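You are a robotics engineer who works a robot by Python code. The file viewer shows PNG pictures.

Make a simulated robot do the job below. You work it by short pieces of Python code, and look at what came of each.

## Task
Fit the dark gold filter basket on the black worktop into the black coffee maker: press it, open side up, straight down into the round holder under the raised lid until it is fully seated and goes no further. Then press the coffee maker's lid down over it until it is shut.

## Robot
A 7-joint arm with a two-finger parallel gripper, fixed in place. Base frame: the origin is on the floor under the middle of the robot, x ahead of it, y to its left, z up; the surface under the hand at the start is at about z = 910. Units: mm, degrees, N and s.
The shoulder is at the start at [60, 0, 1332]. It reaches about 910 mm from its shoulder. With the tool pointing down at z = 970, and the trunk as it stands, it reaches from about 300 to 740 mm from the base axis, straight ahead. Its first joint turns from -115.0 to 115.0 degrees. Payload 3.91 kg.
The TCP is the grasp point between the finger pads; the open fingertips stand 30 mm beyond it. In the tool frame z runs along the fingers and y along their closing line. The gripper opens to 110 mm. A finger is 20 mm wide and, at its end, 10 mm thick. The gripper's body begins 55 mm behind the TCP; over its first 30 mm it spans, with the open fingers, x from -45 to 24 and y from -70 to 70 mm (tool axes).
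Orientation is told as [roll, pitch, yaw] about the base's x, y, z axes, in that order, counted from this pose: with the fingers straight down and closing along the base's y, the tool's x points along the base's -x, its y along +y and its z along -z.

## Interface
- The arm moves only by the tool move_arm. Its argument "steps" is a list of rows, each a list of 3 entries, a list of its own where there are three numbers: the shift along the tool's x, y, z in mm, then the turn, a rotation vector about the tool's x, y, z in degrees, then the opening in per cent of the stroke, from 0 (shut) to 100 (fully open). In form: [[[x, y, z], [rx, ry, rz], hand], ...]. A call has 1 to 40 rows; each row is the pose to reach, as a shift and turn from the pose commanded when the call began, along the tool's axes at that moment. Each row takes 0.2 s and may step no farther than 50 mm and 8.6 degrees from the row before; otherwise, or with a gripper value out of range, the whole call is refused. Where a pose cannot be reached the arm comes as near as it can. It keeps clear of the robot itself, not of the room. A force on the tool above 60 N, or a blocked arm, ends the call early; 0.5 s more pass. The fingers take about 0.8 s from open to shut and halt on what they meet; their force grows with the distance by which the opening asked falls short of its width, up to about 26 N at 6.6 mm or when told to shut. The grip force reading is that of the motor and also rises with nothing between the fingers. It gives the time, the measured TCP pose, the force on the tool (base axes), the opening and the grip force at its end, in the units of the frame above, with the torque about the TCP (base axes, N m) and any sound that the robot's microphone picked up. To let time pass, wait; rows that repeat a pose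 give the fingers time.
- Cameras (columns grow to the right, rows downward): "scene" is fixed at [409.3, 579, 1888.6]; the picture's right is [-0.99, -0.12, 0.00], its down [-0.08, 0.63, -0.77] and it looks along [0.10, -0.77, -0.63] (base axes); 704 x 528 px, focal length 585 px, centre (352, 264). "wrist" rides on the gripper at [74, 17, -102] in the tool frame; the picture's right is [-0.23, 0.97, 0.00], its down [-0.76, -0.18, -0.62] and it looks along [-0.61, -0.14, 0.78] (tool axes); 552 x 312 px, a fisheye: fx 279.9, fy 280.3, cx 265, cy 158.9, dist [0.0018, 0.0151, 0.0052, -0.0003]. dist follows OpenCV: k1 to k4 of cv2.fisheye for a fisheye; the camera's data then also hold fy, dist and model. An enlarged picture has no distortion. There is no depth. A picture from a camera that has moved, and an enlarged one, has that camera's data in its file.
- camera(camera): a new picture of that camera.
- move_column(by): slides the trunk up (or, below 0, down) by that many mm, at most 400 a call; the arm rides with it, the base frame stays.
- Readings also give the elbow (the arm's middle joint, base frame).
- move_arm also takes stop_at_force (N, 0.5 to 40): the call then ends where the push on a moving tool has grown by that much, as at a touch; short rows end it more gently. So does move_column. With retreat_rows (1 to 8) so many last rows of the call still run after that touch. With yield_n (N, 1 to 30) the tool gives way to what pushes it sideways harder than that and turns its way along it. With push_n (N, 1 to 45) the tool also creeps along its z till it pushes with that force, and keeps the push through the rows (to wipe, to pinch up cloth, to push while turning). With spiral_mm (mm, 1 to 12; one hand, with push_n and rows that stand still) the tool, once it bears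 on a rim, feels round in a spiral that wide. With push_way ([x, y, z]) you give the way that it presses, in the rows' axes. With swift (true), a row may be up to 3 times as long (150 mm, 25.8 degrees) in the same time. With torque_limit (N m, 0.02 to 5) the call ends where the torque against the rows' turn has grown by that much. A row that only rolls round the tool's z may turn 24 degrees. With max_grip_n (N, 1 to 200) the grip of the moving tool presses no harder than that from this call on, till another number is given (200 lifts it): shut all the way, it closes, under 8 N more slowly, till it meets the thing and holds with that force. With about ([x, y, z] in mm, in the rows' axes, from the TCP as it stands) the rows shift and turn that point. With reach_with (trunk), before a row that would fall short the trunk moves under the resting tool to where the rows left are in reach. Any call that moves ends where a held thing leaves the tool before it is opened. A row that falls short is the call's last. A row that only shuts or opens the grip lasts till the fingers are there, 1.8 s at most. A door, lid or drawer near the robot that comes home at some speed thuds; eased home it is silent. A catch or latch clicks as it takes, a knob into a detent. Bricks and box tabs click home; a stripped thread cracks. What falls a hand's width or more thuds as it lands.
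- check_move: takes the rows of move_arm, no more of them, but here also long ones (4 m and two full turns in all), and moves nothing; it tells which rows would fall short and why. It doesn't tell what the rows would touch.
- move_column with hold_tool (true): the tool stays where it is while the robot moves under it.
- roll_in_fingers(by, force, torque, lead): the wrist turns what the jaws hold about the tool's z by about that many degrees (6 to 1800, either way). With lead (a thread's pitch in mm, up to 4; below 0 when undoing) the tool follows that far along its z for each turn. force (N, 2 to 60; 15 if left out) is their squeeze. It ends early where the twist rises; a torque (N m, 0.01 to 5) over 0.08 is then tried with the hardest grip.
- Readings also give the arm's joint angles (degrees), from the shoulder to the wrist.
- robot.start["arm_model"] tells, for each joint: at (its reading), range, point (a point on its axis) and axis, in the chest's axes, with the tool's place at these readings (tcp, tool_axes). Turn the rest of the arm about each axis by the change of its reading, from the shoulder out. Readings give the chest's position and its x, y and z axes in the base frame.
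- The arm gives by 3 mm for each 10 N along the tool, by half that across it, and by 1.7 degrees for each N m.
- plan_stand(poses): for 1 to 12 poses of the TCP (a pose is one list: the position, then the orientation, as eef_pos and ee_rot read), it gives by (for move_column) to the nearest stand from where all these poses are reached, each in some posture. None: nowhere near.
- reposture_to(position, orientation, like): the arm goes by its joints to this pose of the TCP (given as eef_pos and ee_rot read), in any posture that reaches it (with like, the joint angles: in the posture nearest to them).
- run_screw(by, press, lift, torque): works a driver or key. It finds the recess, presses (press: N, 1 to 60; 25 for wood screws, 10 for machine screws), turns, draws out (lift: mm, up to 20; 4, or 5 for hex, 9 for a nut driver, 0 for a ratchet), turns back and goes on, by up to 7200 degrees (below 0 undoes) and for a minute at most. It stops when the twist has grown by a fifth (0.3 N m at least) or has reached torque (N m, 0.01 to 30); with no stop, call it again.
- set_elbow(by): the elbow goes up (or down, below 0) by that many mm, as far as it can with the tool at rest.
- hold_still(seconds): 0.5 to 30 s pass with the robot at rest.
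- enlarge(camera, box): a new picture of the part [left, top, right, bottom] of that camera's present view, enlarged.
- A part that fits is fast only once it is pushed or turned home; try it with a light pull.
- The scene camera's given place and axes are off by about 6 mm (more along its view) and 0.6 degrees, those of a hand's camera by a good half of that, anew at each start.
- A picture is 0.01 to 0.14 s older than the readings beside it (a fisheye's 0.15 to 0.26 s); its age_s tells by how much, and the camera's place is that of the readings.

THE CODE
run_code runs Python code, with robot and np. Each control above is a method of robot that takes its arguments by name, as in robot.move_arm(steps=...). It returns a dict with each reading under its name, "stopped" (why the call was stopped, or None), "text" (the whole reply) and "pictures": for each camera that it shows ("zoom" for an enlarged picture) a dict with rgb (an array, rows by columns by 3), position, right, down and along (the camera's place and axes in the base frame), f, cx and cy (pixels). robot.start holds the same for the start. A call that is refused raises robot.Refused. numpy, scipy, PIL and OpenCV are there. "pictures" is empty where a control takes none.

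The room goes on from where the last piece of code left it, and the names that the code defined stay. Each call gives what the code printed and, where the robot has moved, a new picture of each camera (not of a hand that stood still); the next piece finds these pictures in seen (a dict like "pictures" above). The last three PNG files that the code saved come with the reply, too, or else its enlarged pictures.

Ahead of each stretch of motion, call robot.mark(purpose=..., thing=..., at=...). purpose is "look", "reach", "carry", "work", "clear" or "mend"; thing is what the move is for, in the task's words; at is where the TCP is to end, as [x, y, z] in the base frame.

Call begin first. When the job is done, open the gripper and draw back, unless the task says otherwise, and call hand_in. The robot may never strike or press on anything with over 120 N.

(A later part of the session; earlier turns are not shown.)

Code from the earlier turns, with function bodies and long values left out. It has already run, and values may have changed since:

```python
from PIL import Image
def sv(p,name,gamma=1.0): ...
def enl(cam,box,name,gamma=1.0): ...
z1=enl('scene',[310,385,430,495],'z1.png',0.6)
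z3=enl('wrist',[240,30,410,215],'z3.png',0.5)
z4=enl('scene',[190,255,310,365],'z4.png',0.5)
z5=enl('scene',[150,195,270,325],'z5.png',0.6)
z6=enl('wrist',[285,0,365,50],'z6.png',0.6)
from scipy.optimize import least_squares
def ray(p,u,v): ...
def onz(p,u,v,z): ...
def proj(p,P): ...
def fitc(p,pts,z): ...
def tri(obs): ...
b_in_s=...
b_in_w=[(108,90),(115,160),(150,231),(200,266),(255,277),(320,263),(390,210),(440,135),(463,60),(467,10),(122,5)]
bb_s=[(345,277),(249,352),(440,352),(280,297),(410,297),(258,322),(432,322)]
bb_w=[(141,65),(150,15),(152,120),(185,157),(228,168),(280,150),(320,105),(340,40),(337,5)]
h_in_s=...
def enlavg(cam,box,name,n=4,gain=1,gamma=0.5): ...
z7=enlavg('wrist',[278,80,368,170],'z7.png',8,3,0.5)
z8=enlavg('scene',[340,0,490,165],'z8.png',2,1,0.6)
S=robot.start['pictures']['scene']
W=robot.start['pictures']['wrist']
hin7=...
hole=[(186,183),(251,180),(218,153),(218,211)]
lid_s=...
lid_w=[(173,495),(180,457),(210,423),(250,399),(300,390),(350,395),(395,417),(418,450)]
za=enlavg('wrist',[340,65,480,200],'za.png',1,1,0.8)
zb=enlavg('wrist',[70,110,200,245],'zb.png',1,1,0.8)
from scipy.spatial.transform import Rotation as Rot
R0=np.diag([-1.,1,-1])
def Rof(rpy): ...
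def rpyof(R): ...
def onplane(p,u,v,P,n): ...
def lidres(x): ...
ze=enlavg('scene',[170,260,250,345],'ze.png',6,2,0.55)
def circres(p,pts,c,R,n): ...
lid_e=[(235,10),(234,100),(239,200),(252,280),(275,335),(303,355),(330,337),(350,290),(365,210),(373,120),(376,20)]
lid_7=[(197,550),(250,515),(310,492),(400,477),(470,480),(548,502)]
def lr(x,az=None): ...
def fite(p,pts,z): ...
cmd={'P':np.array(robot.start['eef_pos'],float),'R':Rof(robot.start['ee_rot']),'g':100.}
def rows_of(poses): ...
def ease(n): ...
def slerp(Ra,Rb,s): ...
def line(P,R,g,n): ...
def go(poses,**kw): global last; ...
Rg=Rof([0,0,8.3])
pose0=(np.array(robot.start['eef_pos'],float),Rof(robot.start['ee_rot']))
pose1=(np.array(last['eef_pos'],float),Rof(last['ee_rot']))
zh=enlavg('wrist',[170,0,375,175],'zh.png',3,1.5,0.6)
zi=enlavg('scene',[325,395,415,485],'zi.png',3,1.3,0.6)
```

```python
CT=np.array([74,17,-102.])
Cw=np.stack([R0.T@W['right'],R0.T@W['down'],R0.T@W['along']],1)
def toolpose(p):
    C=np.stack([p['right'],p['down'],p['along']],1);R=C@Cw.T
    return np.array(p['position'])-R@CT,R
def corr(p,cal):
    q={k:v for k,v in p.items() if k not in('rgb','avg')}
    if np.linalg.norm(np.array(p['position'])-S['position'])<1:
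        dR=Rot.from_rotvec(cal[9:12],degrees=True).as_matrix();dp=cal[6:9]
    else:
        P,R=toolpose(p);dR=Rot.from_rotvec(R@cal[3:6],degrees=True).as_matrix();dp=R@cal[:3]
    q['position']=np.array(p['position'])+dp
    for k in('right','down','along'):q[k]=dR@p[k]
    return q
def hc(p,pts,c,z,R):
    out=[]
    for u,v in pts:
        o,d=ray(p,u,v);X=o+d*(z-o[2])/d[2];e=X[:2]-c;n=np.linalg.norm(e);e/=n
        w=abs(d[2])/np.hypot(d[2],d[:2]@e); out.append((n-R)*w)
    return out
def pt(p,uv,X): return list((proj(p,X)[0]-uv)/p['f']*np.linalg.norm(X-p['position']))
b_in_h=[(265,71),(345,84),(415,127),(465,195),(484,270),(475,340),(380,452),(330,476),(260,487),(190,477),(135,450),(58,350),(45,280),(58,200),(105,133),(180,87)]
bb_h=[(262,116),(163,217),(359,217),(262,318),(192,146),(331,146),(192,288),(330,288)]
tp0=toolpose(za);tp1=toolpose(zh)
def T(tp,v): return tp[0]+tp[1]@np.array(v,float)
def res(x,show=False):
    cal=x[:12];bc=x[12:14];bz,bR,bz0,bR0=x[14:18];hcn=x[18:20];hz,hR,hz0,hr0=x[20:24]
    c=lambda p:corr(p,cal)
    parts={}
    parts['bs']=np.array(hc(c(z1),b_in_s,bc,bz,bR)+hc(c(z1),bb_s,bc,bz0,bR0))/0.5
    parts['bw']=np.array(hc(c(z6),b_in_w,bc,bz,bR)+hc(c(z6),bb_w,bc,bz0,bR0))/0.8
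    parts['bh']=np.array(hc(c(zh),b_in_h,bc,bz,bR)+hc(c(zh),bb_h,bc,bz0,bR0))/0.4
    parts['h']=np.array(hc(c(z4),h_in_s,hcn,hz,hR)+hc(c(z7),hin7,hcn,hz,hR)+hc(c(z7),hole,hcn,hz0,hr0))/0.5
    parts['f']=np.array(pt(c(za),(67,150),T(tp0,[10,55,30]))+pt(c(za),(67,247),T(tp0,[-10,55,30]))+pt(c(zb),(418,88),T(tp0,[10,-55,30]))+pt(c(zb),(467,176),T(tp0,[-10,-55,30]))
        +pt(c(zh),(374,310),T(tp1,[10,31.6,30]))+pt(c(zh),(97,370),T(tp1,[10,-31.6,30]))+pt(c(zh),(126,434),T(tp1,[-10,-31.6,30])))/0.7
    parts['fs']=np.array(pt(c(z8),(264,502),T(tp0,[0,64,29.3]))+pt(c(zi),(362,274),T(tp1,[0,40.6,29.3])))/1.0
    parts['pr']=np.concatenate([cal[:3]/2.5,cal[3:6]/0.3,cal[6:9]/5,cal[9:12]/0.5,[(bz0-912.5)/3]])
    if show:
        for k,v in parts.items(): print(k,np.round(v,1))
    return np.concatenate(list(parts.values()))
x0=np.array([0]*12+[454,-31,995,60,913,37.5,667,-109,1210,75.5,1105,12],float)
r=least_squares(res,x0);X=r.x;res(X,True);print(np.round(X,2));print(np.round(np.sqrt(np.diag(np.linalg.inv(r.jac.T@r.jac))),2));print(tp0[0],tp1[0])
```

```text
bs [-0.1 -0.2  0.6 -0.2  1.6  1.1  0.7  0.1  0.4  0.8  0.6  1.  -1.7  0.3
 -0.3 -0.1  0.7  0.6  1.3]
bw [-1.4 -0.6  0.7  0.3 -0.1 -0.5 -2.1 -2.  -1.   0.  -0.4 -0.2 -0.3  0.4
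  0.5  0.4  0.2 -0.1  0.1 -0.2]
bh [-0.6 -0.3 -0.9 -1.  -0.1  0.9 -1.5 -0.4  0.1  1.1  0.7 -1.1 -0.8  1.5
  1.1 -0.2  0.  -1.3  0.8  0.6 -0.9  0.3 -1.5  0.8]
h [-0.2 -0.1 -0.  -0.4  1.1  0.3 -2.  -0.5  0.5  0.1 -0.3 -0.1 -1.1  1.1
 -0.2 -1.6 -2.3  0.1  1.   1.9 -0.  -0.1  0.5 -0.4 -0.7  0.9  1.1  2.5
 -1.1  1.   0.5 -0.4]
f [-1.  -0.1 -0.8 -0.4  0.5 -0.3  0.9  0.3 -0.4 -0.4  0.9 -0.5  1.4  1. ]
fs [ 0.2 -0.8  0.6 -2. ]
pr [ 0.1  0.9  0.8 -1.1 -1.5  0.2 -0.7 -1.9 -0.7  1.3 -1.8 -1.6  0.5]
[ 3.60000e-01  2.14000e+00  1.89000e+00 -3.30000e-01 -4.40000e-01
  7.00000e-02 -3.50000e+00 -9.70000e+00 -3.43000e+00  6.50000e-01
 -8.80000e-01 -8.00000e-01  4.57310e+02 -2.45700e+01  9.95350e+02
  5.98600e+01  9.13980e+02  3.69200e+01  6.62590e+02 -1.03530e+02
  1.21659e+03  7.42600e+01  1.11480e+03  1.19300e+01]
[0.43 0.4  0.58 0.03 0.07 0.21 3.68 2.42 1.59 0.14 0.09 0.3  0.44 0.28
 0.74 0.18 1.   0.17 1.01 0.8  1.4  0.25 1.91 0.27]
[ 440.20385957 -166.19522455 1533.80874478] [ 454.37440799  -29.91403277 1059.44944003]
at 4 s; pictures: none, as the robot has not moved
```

```python
cal=X[:12].copy()
Pg=np.array([457,-25.5,990.5])
robot.mark(purpose='reach',thing='dark gold filter basket',at=Pg.tolist())
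r=go(line(Pg,Rg,58,5)+[(Pg,Rg,g) for g in (68,76,88)])
zj=enlavg('wrist',[100,0,450,260],'zj.png',2,1.5,0.6)
zk=enlavg('scene',[315,385,425,495],'zk.png',2,1.3,0.6)
```

```text
clock: 15.0
eef_pos: [456.7, -24.7, 990.9]
ee_rot: [-0.1, 0.1, 8.3]
ft_force: [0.1, -0.5, -0.2]
mean force: [-0.05, -0.05, -0.31]
ft_torque: [-0.02, -0.02, -0.04]
width: 81.5
grasp_force: 0.1
joint angles: [3.6, 58.0, 0.0, 120.0, -1.6, 2.1, -10.3]
elbow: [408.8, -22.2, 1504.2]
joints allow a turn about the tool's z of: [260.0, -240.0]
trunk travel left (down, up): [-917.0, 73.0]
chest position: [0.9, 0.2, 1332.2]
chest axes: [[1.0, -0.0002, -0.0002], [0.0002, 1.0, 0.0], [0.0002, 0.0, 1.0]]
at 16 s; pictures: scene, wrist, zj.png, zk.png
```

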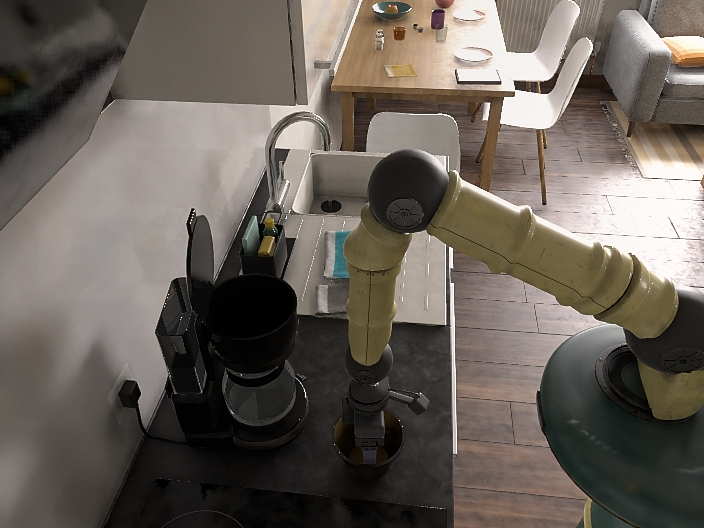

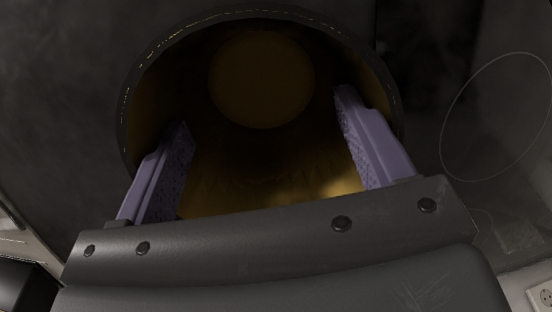

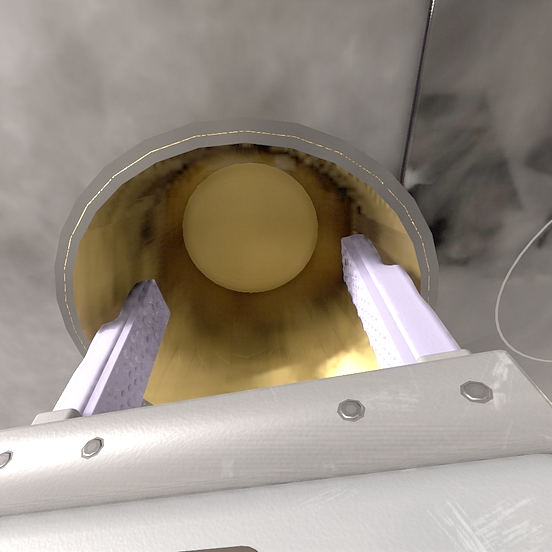

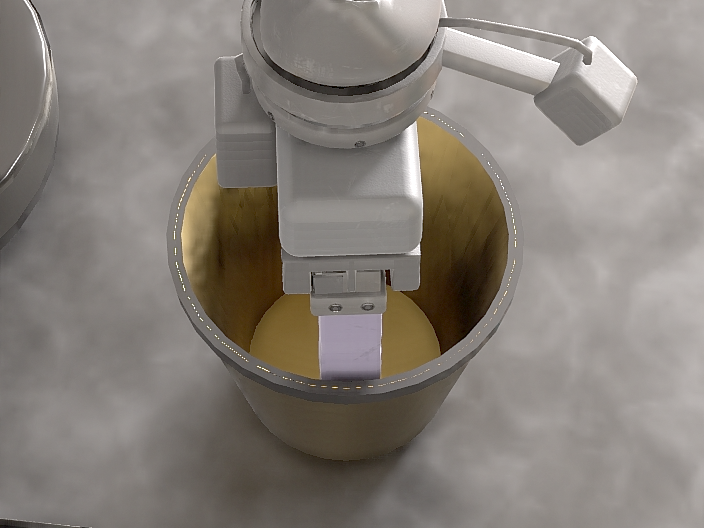

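```python
robot.mark(purpose='carry',thing='dark gold filter basket',at=[662,-104,1195])
r=go(line(Pg+[0,0,20],Rg,88,3))
zl=enlavg('wrist',[100,0,450,260],'zl.png',1,1.5,0.6)
zm=enlavg('scene',[315,385,425,495],'zm.png',1,1.3,0.6)
```

```text
clock: 16.6
eef_pos: [456.0, -24.5, 1010.2]
ee_rot: [-0.1, 0.1, 8.3]
ft_force: [0.2, 0.0, -0.6]
ft_torque: [-0.01, -0.01, 0.01]
width: 81.5
grasp_force: 0.0
joint angles: [3.6, 55.0, 0.0, 121.2, -1.6, 3.9, -10.2]
elbow: [399.4, -20.0, 1523.5]
joints allow a turn about the tool's z of: [260.0, -230.0]
trunk travel left (down, up): [-917.0, 73.0]
chest position: [0.8, 0.3, 1332.2]
chest axes: [[1.0, -0.0002, -0.0001], [0.0002, 1.0, 0.0], [0.0001, 0.0, 1.0]]
at 17 s; pictures: scene, wrist, zl.png, zm.png
```

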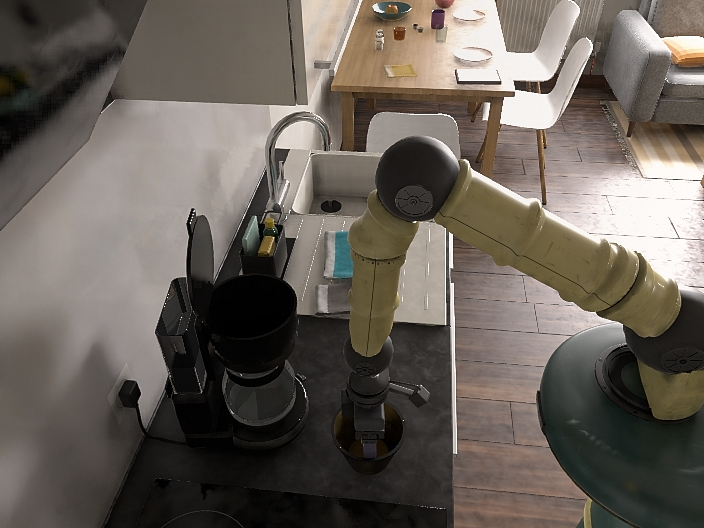

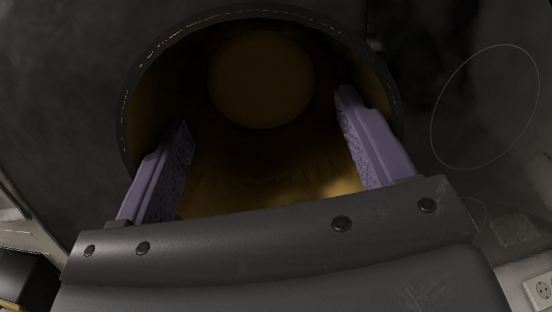

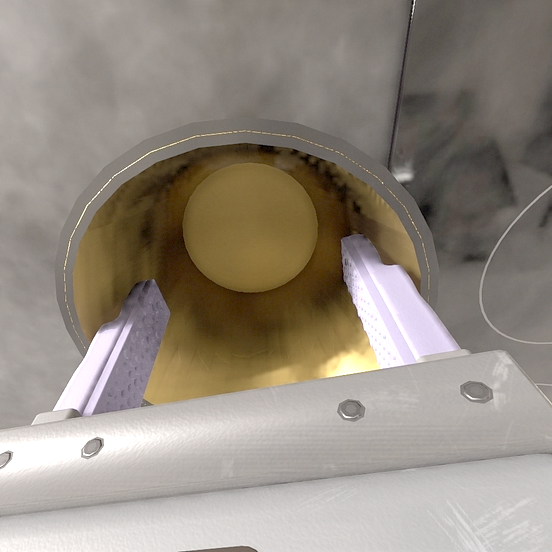

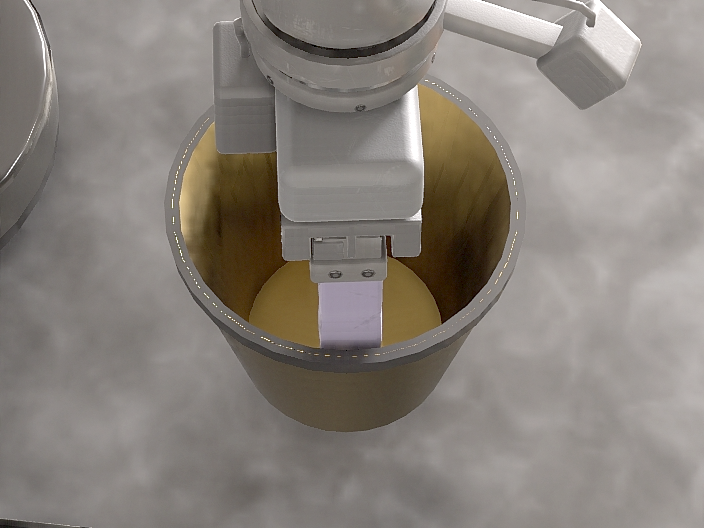

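```python
H=np.array([662.6,-103.5,1216.6]);ax=np.array([np.cos(np.radians(8.3)),np.sin(np.radians(8.3)),0])
def bez(ctrl,R,g,n):
    C=np.array([cmd['P']]+list(ctrl),float);t=np.linspace(0,1,400)[:,None]
    from math import comb
    k=len(C)-1;B=sum(comb(k,i)*t**i*(1-t)**(k-i)*C[i] for i in range(k+1))
    L=np.r_[0,np.cumsum(np.linalg.norm(np.diff(B,axis=0),axis=1))]
    return [(np.array([np.interp(s*L[-1],L,B[:,j]) for j in range(3)]),slerp(cmd['R'],R,s),cmd['g']+(g-cmd['g'])*s) for s in ease(n)]
Ph=H-14*ax+[0,0,108]
path=bez([[457,-25.5,1300],[480,-35,1370],Ph],Rg,88,17)
def clr(P):
    m=1e9
    for h in np.linspace(0,85,18):
        rb=40+h/85*26;z=P[2]-81+h;dh=max(np.linalg.norm(P[:2]-H[:2])-rb-81,0);dz=max(z-H[2],0)
        m=min(m,np.hypot(dh,dz))
    return m
cl=[round(clr(p[0])) for p in path];print(cl)
assert min(cl)>20
r=go(path)
zn=enlavg('wrist',[100,0,450,260],'zn.png',1,2,0.5)
zo=enlavg('scene',[170,190,320,360],'zo.png',1,1.5,0.5)
```

```text
[73, 73, 73, 72, 71, 69, 66, 62, 64, 58, 42, 38, 39, 35, 31, 28, 27]
clock: 22.9
eef_pos: [650.1, -105.5, 1324.2]
ee_rot: [0.0, 0.3, 8.3]
ft_force: [-0.6, 0.0, -0.5]
ft_torque: [0.0, 0.01, 0.01]
width: 81.5
grasp_force: 0.0
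joint angles: [10.6, 43.0, 0.9, 64.9, -0.7, 72.2, -18.0]
elbow: [348.4, -54.2, 1587.7]
joints allow a turn about the tool's z of: [220.0, -180.0]
trunk travel left (down, up): [-917.0, 73.0]
chest position: [0.8, 0.1, 1332.2]
chest axes: [[1.0, -0.0002, -0.0002], [0.0002, 1.0, 0.0], [0.0002, 0.0, 1.0]]
at 23 s; pictures: scene, wrist, zn.png, zo.png
```

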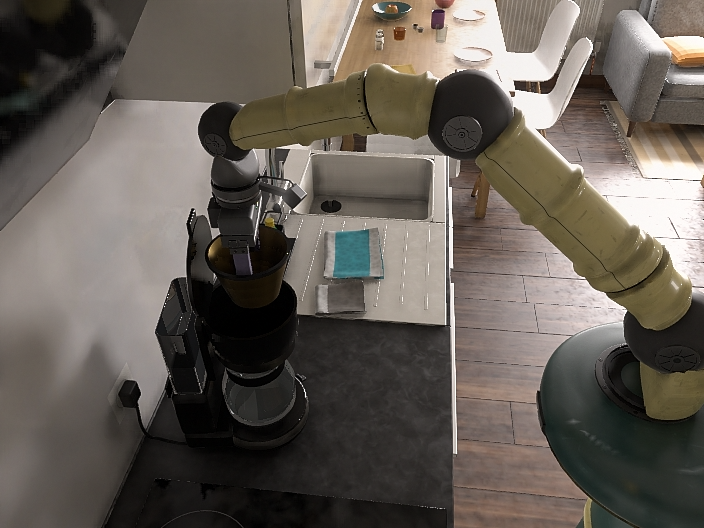

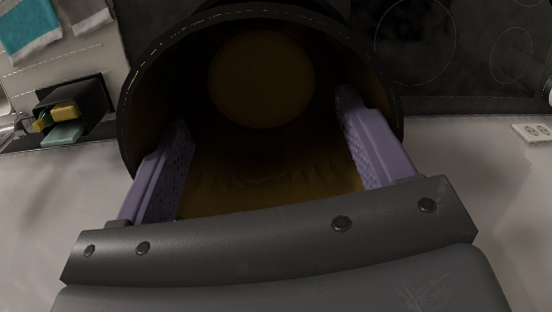

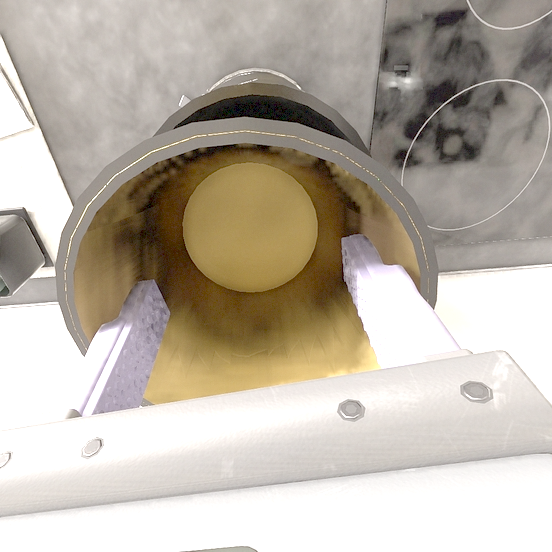

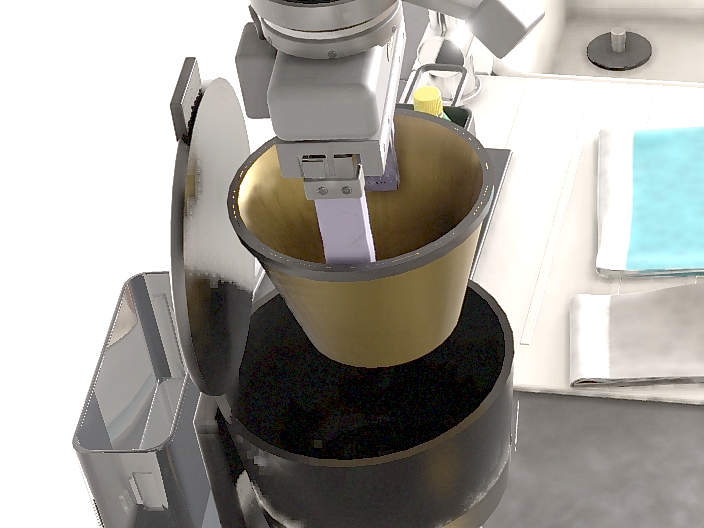

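```python
zp=enlavg('wrist',[170,0,380,70],'zp.png',2,3,0.5)
im=Image.open('zo.png').crop((210,90,530,380)).resize((1280,1160),Image.LANCZOS);im.save('zo2.png')
```

```text
at 25 s; pictures: zp.png, zo2.png
```

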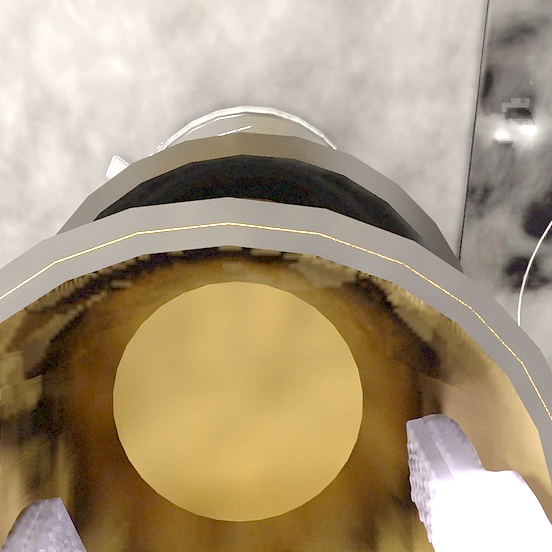

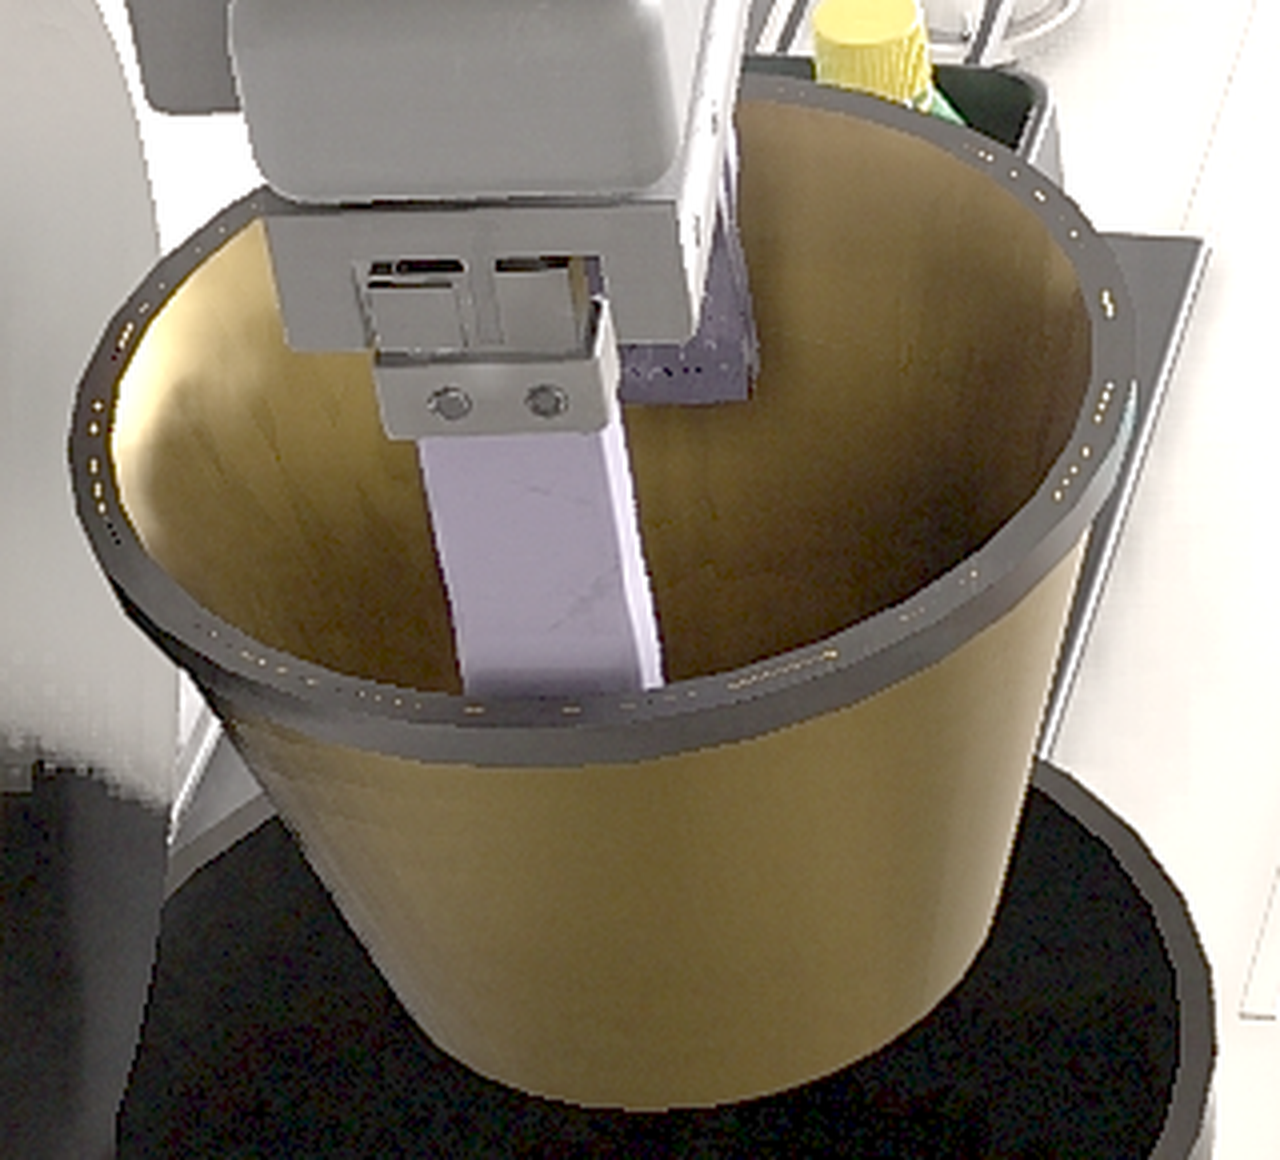

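```python
h_in_p=[(97,218),(140,185),(190,164),(245,155),(300,161),(350,178),(400,212),(438,255)]
b_in_o=[(210+u/4-0.5,90+v/4-0.5) for u,v in [(112,440),(135,350),(200,265),(255,220),(780,102),(900,120),(1000,175),(1075,260),(1092,350),(1060,460),(980,555),(850,630),(700,678),(520,696),(380,680),(250,632),(150,545)]]
b_in_l=[(245,144),(190,151),(140,173),(102,210),(79,258),(74,300),(300,153),(350,176),(390,212),(414,255)]
bb_l=[(250,162),(183,228),(318,228),(251,292)]
tp2=toolpose(zp);tpl=toolpose(zl)
def res2(x,show=False):
    cal=x[:12];bz,bR,bz0,bR0=x[14:18];hcn=x[18:20];hz,hR=x[20:22];o=x[24:27];tl=x[27:29]
    c=lambda p:corr(p,cal)
    n=np.array([tl[0]/57.3,tl[1]/57.3,1]);n/=np.linalg.norm(n)
    a=np.array(hc(c(zp),h_in_p,hcn,hz,hR))/0.4
    b=np.array(circres(c(zo),b_in_o,T(tp2,o),bR,tp2[1]@n))/0.5
    d=np.array(circres(c(zl),b_in_l,T(tpl,o),bR,tpl[1]@n)+circres(c(zl),bb_l,T(tpl,o+n*(bz-bz0)),bR0,tpl[1]@n))/0.4
    e=np.array(pt(c(zo),(210+749/4-.5,90+399/4-.5),T(tp2,[10,-40.75,30])))/0.7
    if show: print(np.round(a,1),np.round(b,1),np.round(d,1),np.round(e,1))
    return np.concatenate([res(x[:24],show),a,b,d,e])
r=least_squares(res2,np.r_[X,0,0,-4,0,0]);X2=r.x;res2(X2,True);np.set_printoptions(suppress=True);print(np.round(X2,2));print(np.round(np.sqrt(np.diag(np.linalg.inv(r.jac.T@r.jac))),2));print(tp2[0],rpyof(tp2[1]),cmd['P'])
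cal=X2[:12];H=X2[18:21].copy()
def lr2(x):
    d,h,el,R,az=x;az=np.radians(az);el=np.radians(el)
    n=np.array([np.cos(el)*np.cos(az),np.cos(el)*np.sin(az),-np.sin(el)])
    o=H+np.array([d*np.cos(az),d*np.sin(az),h]);c=lambda p:corr(p,cal)
    return np.array(circres(c(z5),lid_s,o,R,n)+circres(c(ze),lid_e,o,R,n)+circres(c(z3),lid_w,o,R,n)+circres(c(z7),lid_7,o,R,n))
r=least_squares(lr2,[64,85,0,80,8]);print(np.round(r.x,1),np.sqrt(np.mean(r.fun**2)))
```

```text
[ 0.4  0.3 -0.2 -0.2 -0.7 -0.3 -0.1  1.3] [-0.5 -0.5 -0.3 -0.2  0.4 -2.1 -1.  -0.5  0.8 -0.  -1.3 -0.7 -0.6 -0.4
 -0.1  0.4  0.7] [-0.8 -0.9 -0.5  1.5  1.9 -1.1  0.2  1.   1.4  0.4 -1.   0.7 -0.7  0.1] [ 0.7 -0.4]
bs [-0.3 -0.2  0.2 -0.1  1.4  0.9  0.9 -0.1  0.5  0.8  0.5  0.7 -1.4 -0.1
 -0.3 -0.1  1.   0.4  1.4]
bw [-1.4 -0.7  0.7  0.2 -0.1 -0.6 -2.1 -2.  -1.1 -0.  -0.4 -0.4 -0.5  0.3
  0.5  0.4  0.2 -0.1  0.1 -0.3]
bh [-0.3 -0.  -0.7 -0.9 -0.1  0.9 -1.5 -0.4  0.1  1.1  0.8 -1.  -0.6  1.7
  1.3  0.1 -0.3 -1.4  0.6  0.7 -1.1  0.  -1.4  0.9]
h [-0.5 -0.6 -0.1 -0.8  0.7  0.1 -2.3 -1.   0.2 -0.  -0.4 -0.3 -1.4  1.3
 -0.1 -1.5 -2.2  0.1  1.1  2.   0.2  0.1  0.7 -0.2 -0.5  1.1  1.3  2.8
 -1.   0.9  0.4 -0.3]
f [-1.3  0.4 -1.2 -0.1  0.9 -0.5  1.2  0.  -0.5 -0.   1.2 -0.5  1.6  0.9]
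fs [ 1.6 -1.   0.3 -1.9]
pr [ 0.4  0.8  0.5 -1.  -1.7 -0.4 -1.2 -1.8 -0.9  1.1 -1.5 -0.8  0.5]
[   1.04    2.      1.33   -0.31   -0.51   -0.11   -5.97   -9.14   -4.44
    0.57   -0.77   -0.42  457.04  -24.56  995.79   59.91  914.12   37.04
  663.54 -102.62 1215.7    74.52 1113.63   11.98    0.09   -0.5    -5.35
    0.04    0.52]
[0.33 0.29 0.5  0.03 0.04 0.09 2.68 2.03 1.21 0.11 0.07 0.17 0.37 0.28
 0.61 0.13 0.81 0.14 0.39 0.37 0.62 0.15 1.01 0.27 0.33 0.32 0.55 0.19
 0.18]
[ 651.35727924 -106.2233581  1324.76446006] [-0.0231382   0.19060612  8.38234149] [ 648.74663895 -105.52098681 1324.6       ]
[60.7 85.  -1.8 79.6  8. ] 0.49220672675370236
at 25 s; pictures: none, as the robot has not moved
```

```python
off=np.array([1.8,-0.6,0])
def HP(s,z): return np.array([H[0],H[1],z])+s*ax-off
robot.mark(purpose='carry',thing='dark gold filter basket',at=[663.5,-102.6,1194])
p1=line(HP(-6.5,1232),Rg,88,5)
r=go(p1)
assert not r['stopped'] and np.linalg.norm(r['ft_force'])<3
r=go([(HP(s,z),Rg,88) for s,z in [(-6.2,1227),(-6,1222),(-5.7,1217),(-5,1212),(-2.5,1208),(0,1204),(0,1200)]],stop_at_force=6)
zq=enlavg('wrist',[100,0,450,260],'zq.png',1,2,0.5)
zr=enlavg('scene',[180,250,320,375],'zr.png',1,1.5,0.5)
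```

```text
clock: 27.4
eef_pos: [654.8, -103.4, 1232.6]
ee_rot: [-0.1, 0.2, 8.3]
ft_force: [-0.5, -0.5, -0.4]
ft_torque: [0.01, 0.03, -0.01]
width: 81.5
grasp_force: 0.0
joint angles: [10.2, 48.5, 0.8, 71.4, -0.8, 60.3, -17.6]
elbow: [370.2, -57.8, 1562.1]
joints allow a turn about the tool's z of: [220.0, -180.0]
trunk travel left (down, up): [-917.0, 73.0]
chest position: [0.8, 0.2, 1332.2]
chest axes: [[1.0, -0.0002, -0.0001], [0.0002, 1.0, 0.0], [0.0001, 0.0, 1.0]]
clock: 29.2
eef_pos: [663.7, -101.7, 1200.0]
ee_rot: [-0.1, 0.3, 8.3]
ft_force: [0.3, 0.3, -0.1]
ft_torque: [0.03, 0.0, -0.01]
width: 81.5
grasp_force: 0.1
joint angles: [9.9, 51.8, 0.8, 70.9, -0.9, 57.4, -17.3]
elbow: [384.3, -53.3, 1541.5]
joints allow a turn about the tool's z of: [220.0, -180.0]
trunk travel left (down, up): [-917.0, 73.0]
chest position: [1.0, 0.2, 1332.2]
chest axes: [[1.0, -0.0002, -0.0003], [0.0002, 1.0, 0.0], [0.0003, 0.0, 1.0]]
at 30 s; pictures: scene, wrist, zq.png, zr.png
```

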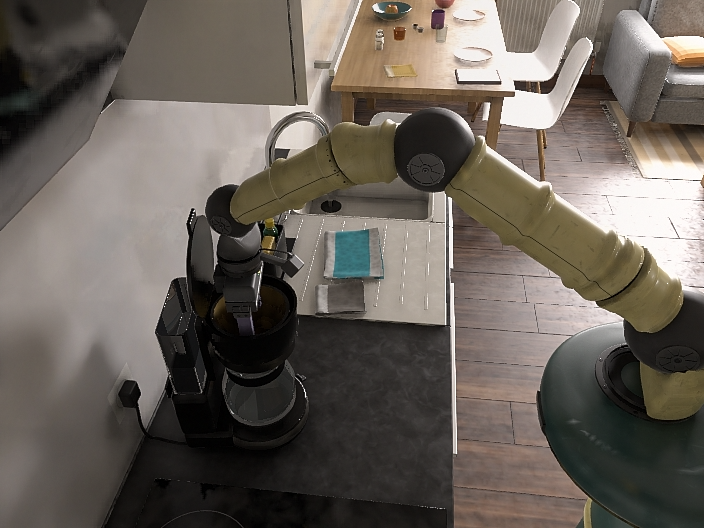

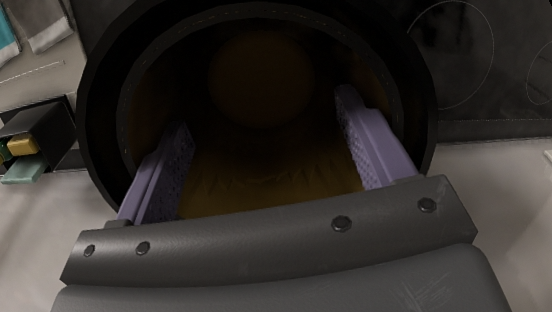

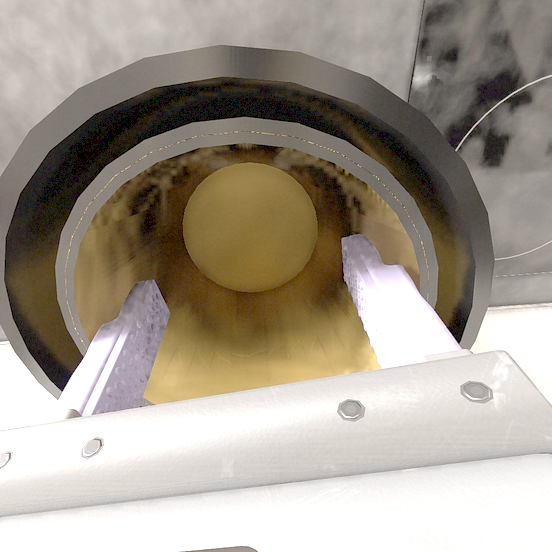

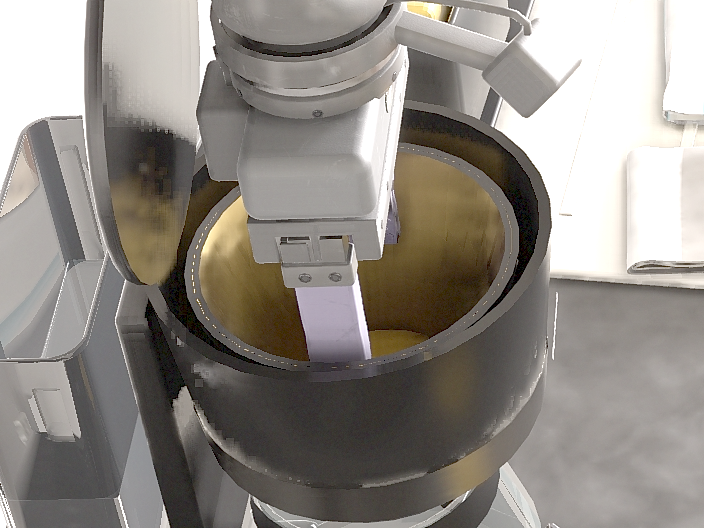

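```python
h_in_q=[(60,390),(20,335),(4,285),(10,220),(40,165),(90,121),(150,90),(220,77),(295,83),(360,104),(420,143),(460,195),(477,250),(472,310)]
tpq=toolpose(zq);print(tpq[0],T(tpq,X2[24:27]),T(tpq,X2[24:27]+[0,0.74,82]))
for z in (1214,1215.7,1217): print(z,fitc(corr(zq,cal),h_in_q,z))
```

```text
[ 663.49335371 -100.04709124 1200.41520106] [ 663.49742081 -100.54681458 1205.7702719 ] [ 663.08285482  -99.91033242 1123.76734137]
1214 (array([ 664.7, -101.8,   75.4]), np.float64(0.25))
1215.7 (array([ 663.2, -101.6,   74. ]), np.float64(0.25))
1217 (array([ 662. , -101.4,   72.8]), np.float64(0.25))
at 30 s; pictures: none, as the robot has not moved
```

```python
H=np.array([663.6,-101.8,1215.3])
robot.mark(purpose='work',thing='dark gold filter basket',at=[663.6,-101.8,1194])
Pp=cmd['P']+[0.2,-1.0,0]
r=go([(Pp,Rg,88)]*8,push_n=25)
zs=enlavg('wrist',[100,0,450,260],'zs.png',1,2,0.5)
print(toolpose(zs)[0])
```

```text
clock: 31.4
eef_pos: [662.5, -102.5, 1191.6]
ee_rot: [-0.2, -0.2, 8.3]
ft_force: [0.2, 0.2, 25.1]
mean force: [-0.3, 0.15, 18.78]
ft_torque: [0.0, 0.19, 0.01]
width: 82.0
grasp_force: 0.2
joint angles: [9.9, 52.7, 0.7, 70.8, -1.0, 56.3, -17.2]
elbow: [389.1, -55.8, 1536.8]
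joints allow a turn about the tool's z of: [220.0, -180.0]
trunk travel left (down, up): [-917.0, 73.0]
chest position: [-3.3, 0.6, 1332.0]
chest axes: [[1.0, -0.0002, 0.0019], [0.0002, 1.0, -0.0004], [-0.0019, 0.0004, 1.0]]
[ 662.88552302 -102.9076199  1192.66281213]
at 32 s; pictures: scene, wrist, zs.png
```

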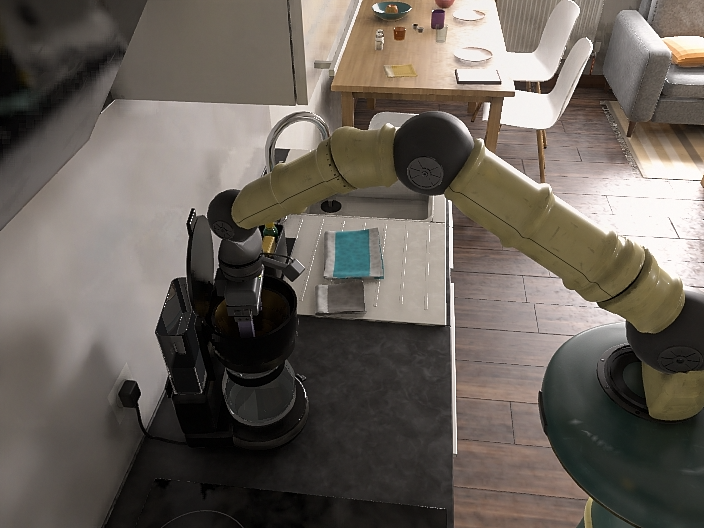

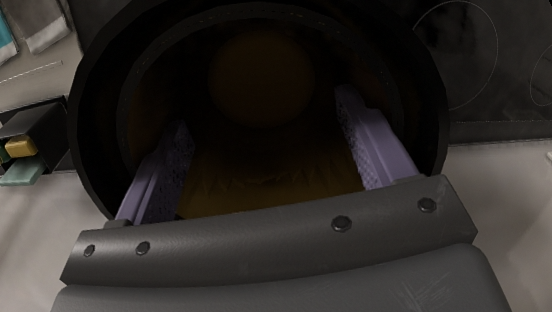

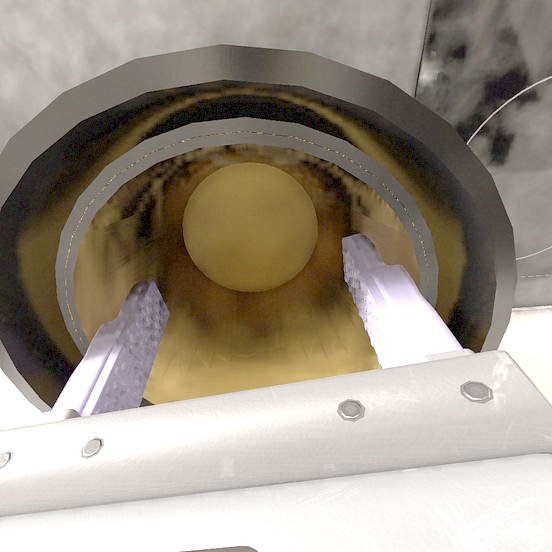

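```python
robot.mark(purpose='work',thing='dark gold filter basket',at=[663.6,-101.8,1194])
r=robot.move_arm(steps=[[[0,0,-d],[0,0,0],88] for d in (3,6,8,9,9,9)]);print(r['text'])
zt=enlavg('wrist',[100,0,450,260],'zt.png',1,2,0.5)
print(toolpose(zt)[0])
```

```text
clock: 32.9
eef_pos: [662.6, -102.6, 1191.7]
ee_rot: [-0.1, -0.1, 8.3]
ft_force: [-0.7, -0.6, 9.7]
mean force: [-0.38, 0.78, 10.01]
ft_torque: [-0.03, -0.03, -0.01]
width: 81.6
grasp_force: 0.1
joint angles: [10.0, 52.5, 0.8, 71.2, -0.9, 56.2, -17.3]
elbow: [384.9, -55.5, 1538.1]
joints allow a turn about the tool's z of: [220.0, -180.0]
trunk travel left (down, up): [-917.0, 73.0]
chest position: [-1.2, -0.1, 1330.6]
chest axes: [[1.0, -0.0002, 0.0007], [0.0002, 1.0, -0.0002], [-0.0007, 0.0002, 1.0]]
[ 663.05463054 -103.11524567 1192.75343758]
at 33 s; pictures: scene, wrist, zt.png
```

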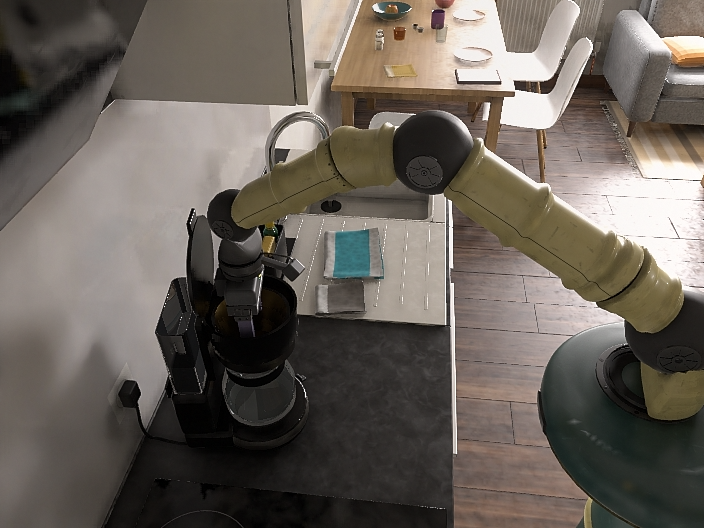

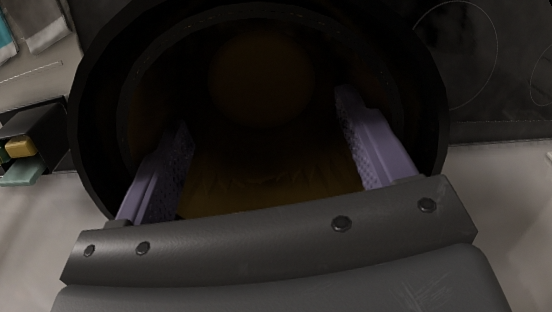

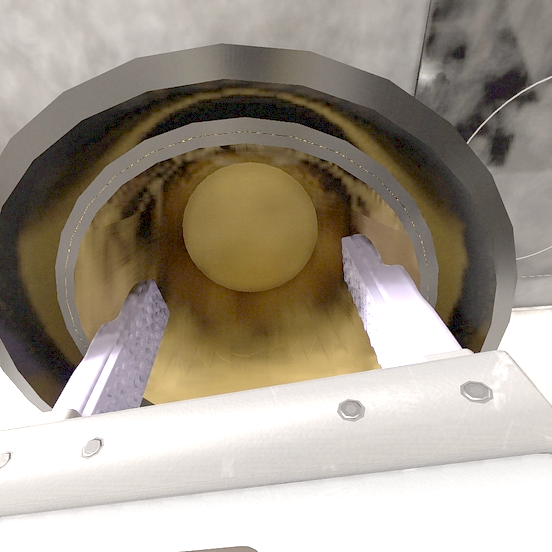

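```python
r=robot.move_arm(steps=[[[0,0,-d],[0,0,0],88] for d in (3,6,7.5,8.3,8.3,8.3)]);print(r['text'])
zu=enlavg('wrist',[100,0,450,260],'zu.png',1,2,0.5)
print(toolpose(zu)[0])
```

```text
clock: 36.3
eef_pos: [662.7, -102.2, 1194.6]
ee_rot: [-0.2, 0.1, 8.3]
ft_force: [-0.3, 0.1, -0.4]
mean force: [-0.04, 0.36, 0.01]
ft_torque: [-0.01, 0.0, -0.02]
width: 81.5
grasp_force: 0.0
joint angles: [10.0, 52.3, 0.8, 70.8, -0.9, 57.0, -17.3]
elbow: [385.8, -57.3, 1539.3]
joints allow a turn about the tool's z of: [220.0, -180.0]
trunk travel left (down, up): [-917.0, 73.0]
chest position: [-1.0, -0.1, 1331.2]
chest axes: [[1.0, -0.0002, -0.0002], [0.0002, 1.0, 0.0], [0.0002, 0.0, 1.0]]
[ 664.56621975 -102.56190991 1196.69106574]
at 36 s; pictures: scene, wrist, zu.png
```

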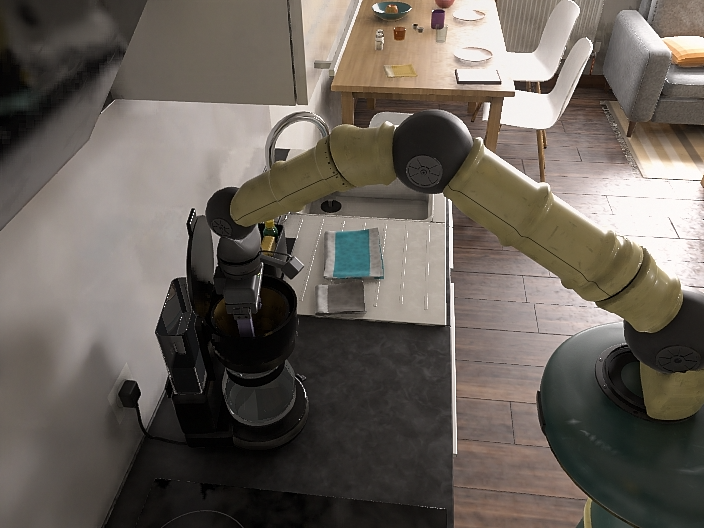

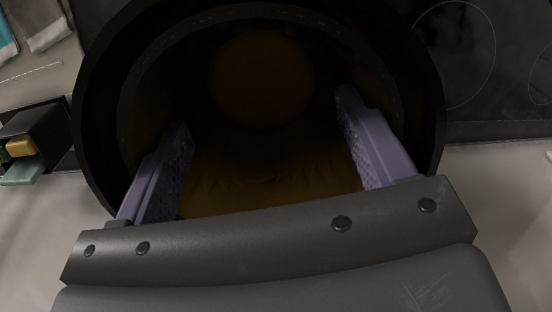

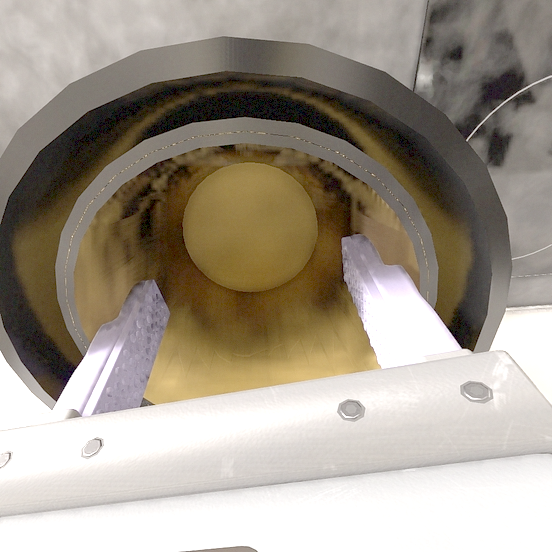

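```python
from scipy.ndimage import map_coordinates, gaussian_filter
def edgepts(p,c,R,angs,sign,span=3.0):
    g=gaussian_filter(np.sqrt(p['avg'].mean(2)),0.8);q=corr(p,cal);out=[]
    for a in np.radians(angs):
        rs=np.linspace(R-span,R+span,61);P=np.array(c)+np.outer(rs,[np.cos(a),np.sin(a),0]);uv=proj(q,P)
        if uv.min()<1 or uv[:,0].max()>g.shape[1]-2 or uv[:,1].max()>g.shape[0]-2: continue
        v=map_coordinates(g,[uv[:,1],uv[:,0]],order=1);d=np.gradient(v)*sign;out.append(tuple(uv[np.argmax(d)]))
    return out
for nm,p in (('q',zq),('s',zs),('t',zt),('u',zu)):
    e=edgepts(p,H,74.4,np.arange(85,305,4),1,2.5);tp=toolpose(p);q=corr(p,cal)
    r=least_squares(lambda x:hc(q,e,x[:2],x[2],74.2),H,loss='soft_l1',f_scale=0.3)
    print(nm,len(e),np.round(r.x,1),round(np.sqrt(np.mean(r.fun**2)),2),'holder - TCP',np.round(r.x-tp[0],1),'holder - foot',np.round(r.x-T(tp,X2[24:27]+[0,0.74,85.8]),1))
print(last.keys(), Pp)
zv=enlavg('scene',[170,190,320,375],'zv.png',1,1.5,0.5)
```

```text
q 49 [ 663.6 -102.3 1214.7] 0.59 holder - TCP [ 0.2 -2.3 14.3] holder - foot [ 0.6 -2.4 94.8]
s 47 [ 663.  -103.9 1215.5] 0.84 holder - TCP [ 0.1 -1.  22.8] holder - foot [  0.   -0.9 103.2]
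t 47 [ 663.2 -104.1 1215.6] 0.86 holder - TCP [ 0.1 -1.  22.8] holder - foot [  0.1  -1.  103.3]
u 48 [ 663.7 -103.2 1215.8] 0.82 holder - TCP [-0.9 -0.7 19.1] holder - foot [-0.4 -0.8 99.6]
dict_keys(['stopped', 'text', 'clock', 'eef_pos', 'ee_rot', 'ft_force', 'mean force', 'ft_torque', 'width', 'grasp_force', 'joint angles', 'elbow', "joints allow a turn about the tool's z of", 'trunk travel left (down, up)', 'chest position', 'chest axes', 'pictures']) [ 661.94078241 -103.02365484 1200.        ]
at 38 s; pictures: zv.png
```

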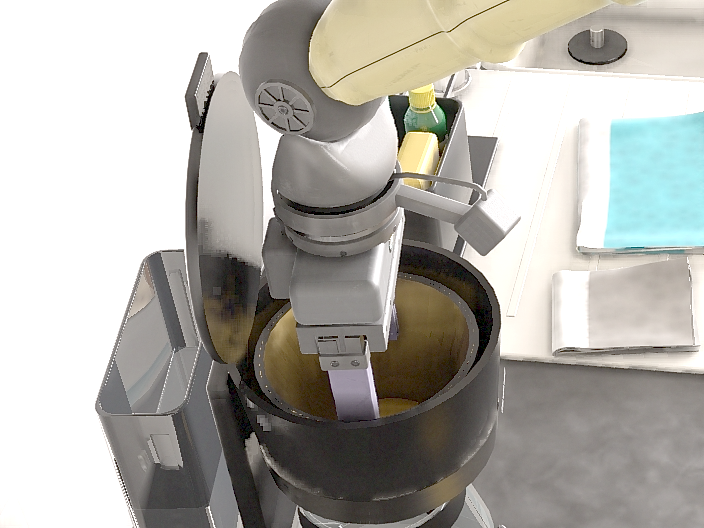

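```python
cmd['P']=np.array([Pp[0],Pp[1],1195.3]);cmd['R']=Rg
C0=np.array([Pp[0],Pp[1]-0.7,0]);zfl=1195.3-3.6-80.5
def FP(f,g=88):
    s=np.interp(f,[10,21,110],[0,-0.8,-1.3]);th=np.interp(f,[8,21,110],[0,2.1,3.6])
    R=Rof([0,-th,8.3]);foot=C0+s*ax+[0,0,zfl+f]
    return (foot-80.5*R[:,2],R,g)
robot.mark(purpose='mend',thing='dark gold filter basket',at=[663,-103,1192])
r=go([FP(f) for f in (8,14,20,28,46,70,94,107,110)])
assert not r['stopped'] and r['width']<83
r=go([FP(f) for f in (107,101,93,83,72,61,51,43,37,34)])
zw=enlavg('scene',[170,190,320,375],'zw.png',1,1.5,0.5)
```

```text
clock: 40.7
eef_pos: [656.0, -104.2, 1302.0]
ee_rot: [-0.3, -3.5, 8.4]
ft_force: [0.1, -0.1, 0.2]
ft_torque: [0.03, 0.0, 0.01]
width: 81.5
grasp_force: 0.0
joint angles: [10.9, 42.6, 1.6, 70.0, -0.2, 63.9, -18.0]
elbow: [347.0, -54.3, 1592.7]
joints allow a turn about the tool's z of: [220.0, -180.0]
trunk travel left (down, up): [-917.0, 73.0]
chest position: [-0.9, -0.2, 1331.2]
chest axes: [[1.0, -0.0002, -0.0002], [0.0002, 1.0, 0.0001], [0.0002, -0.0001, 1.0]]
clock: 43.0
eef_pos: [658.2, -103.2, 1226.3]
ee_rot: [-0.1, -2.4, 8.1]
ft_force: [-0.3, 0.1, 0.1]
ft_torque: [0.0, 0.0, 0.0]
width: 81.5
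grasp_force: 0.0
joint angles: [10.8, 47.9, 1.4, 74.0, -0.5, 55.8, -17.9]
elbow: [368.8, -56.1, 1565.7]
joints allow a turn about the tool's z of: [220.0, -180.0]
trunk travel left (down, up): [-917.0, 73.0]
chest position: [-0.7, 0.0, 1331.2]
chest axes: [[1.0, -0.0002, -0.0004], [0.0002, 1.0, -0.0001], [0.0004, 0.0001, 1.0]]
at 43 s; pictures: scene, wrist, zw.png
```

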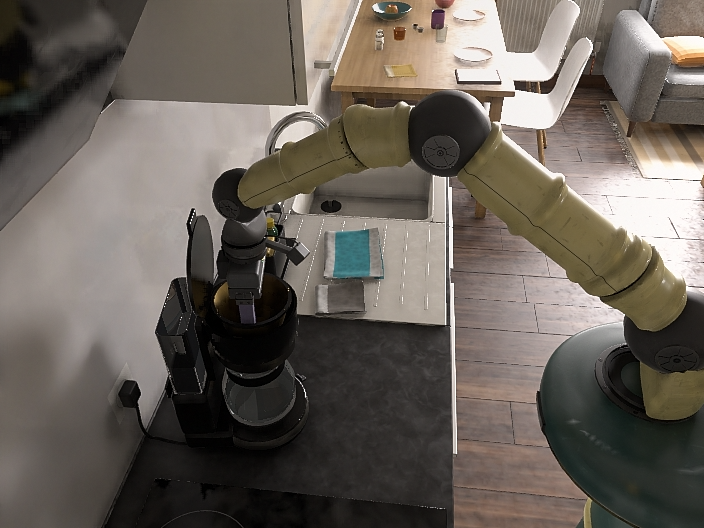

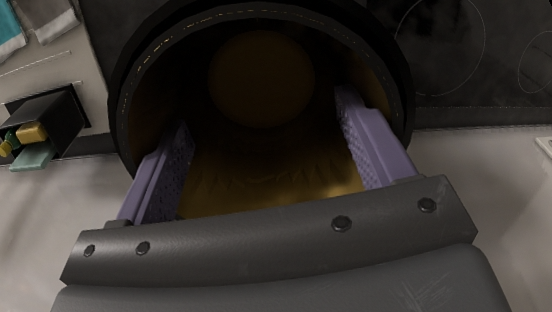

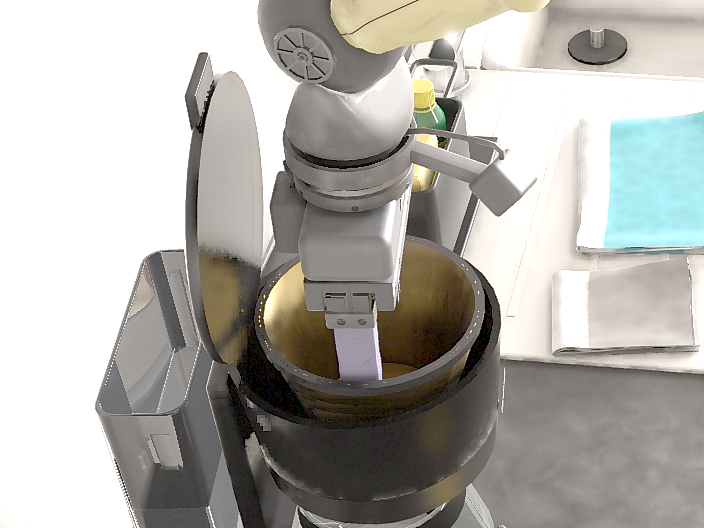

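```python
r=go([FP(f) for f in (30,26,22,19,16,13,11,9,7,5,3.5,2,0.5,-1,-2.5)],stop_at_force=1.5)
zx=enlavg('wrist',[100,0,450,260],'zx.png',1,2,0.5)
print(toolpose(zx)[0])
```

```text
clock: 48.6
eef_pos: [662.4, -104.4, 1192.6]
ee_rot: [-0.1, -0.1, 8.3]
ft_force: [-0.3, 0.0, 1.1]
ft_torque: [-0.07, 0.01, 0.0]
width: 81.6
grasp_force: 0.1
joint angles: [10.2, 52.4, 0.9, 71.2, -0.9, 56.2, -17.4]
elbow: [383.6, -56.2, 1540.0]
joints allow a turn about the tool's z of: [220.0, -180.0]
trunk travel left (down, up): [-917.0, 73.0]
chest position: [-1.1, 0.0, 1331.2]
chest axes: [[1.0, -0.0002, -0.0001], [0.0002, 1.0, 0.0], [0.0001, 0.0, 1.0]]
stopped in row 15: the force on the tool changed by as much as was asked; the commanded pose now lies on the row's line, as far along as the tool got
[ 663.12499607 -103.55847607 1193.07557238]
at 49 s; pictures: scene, wrist, zx.png
```

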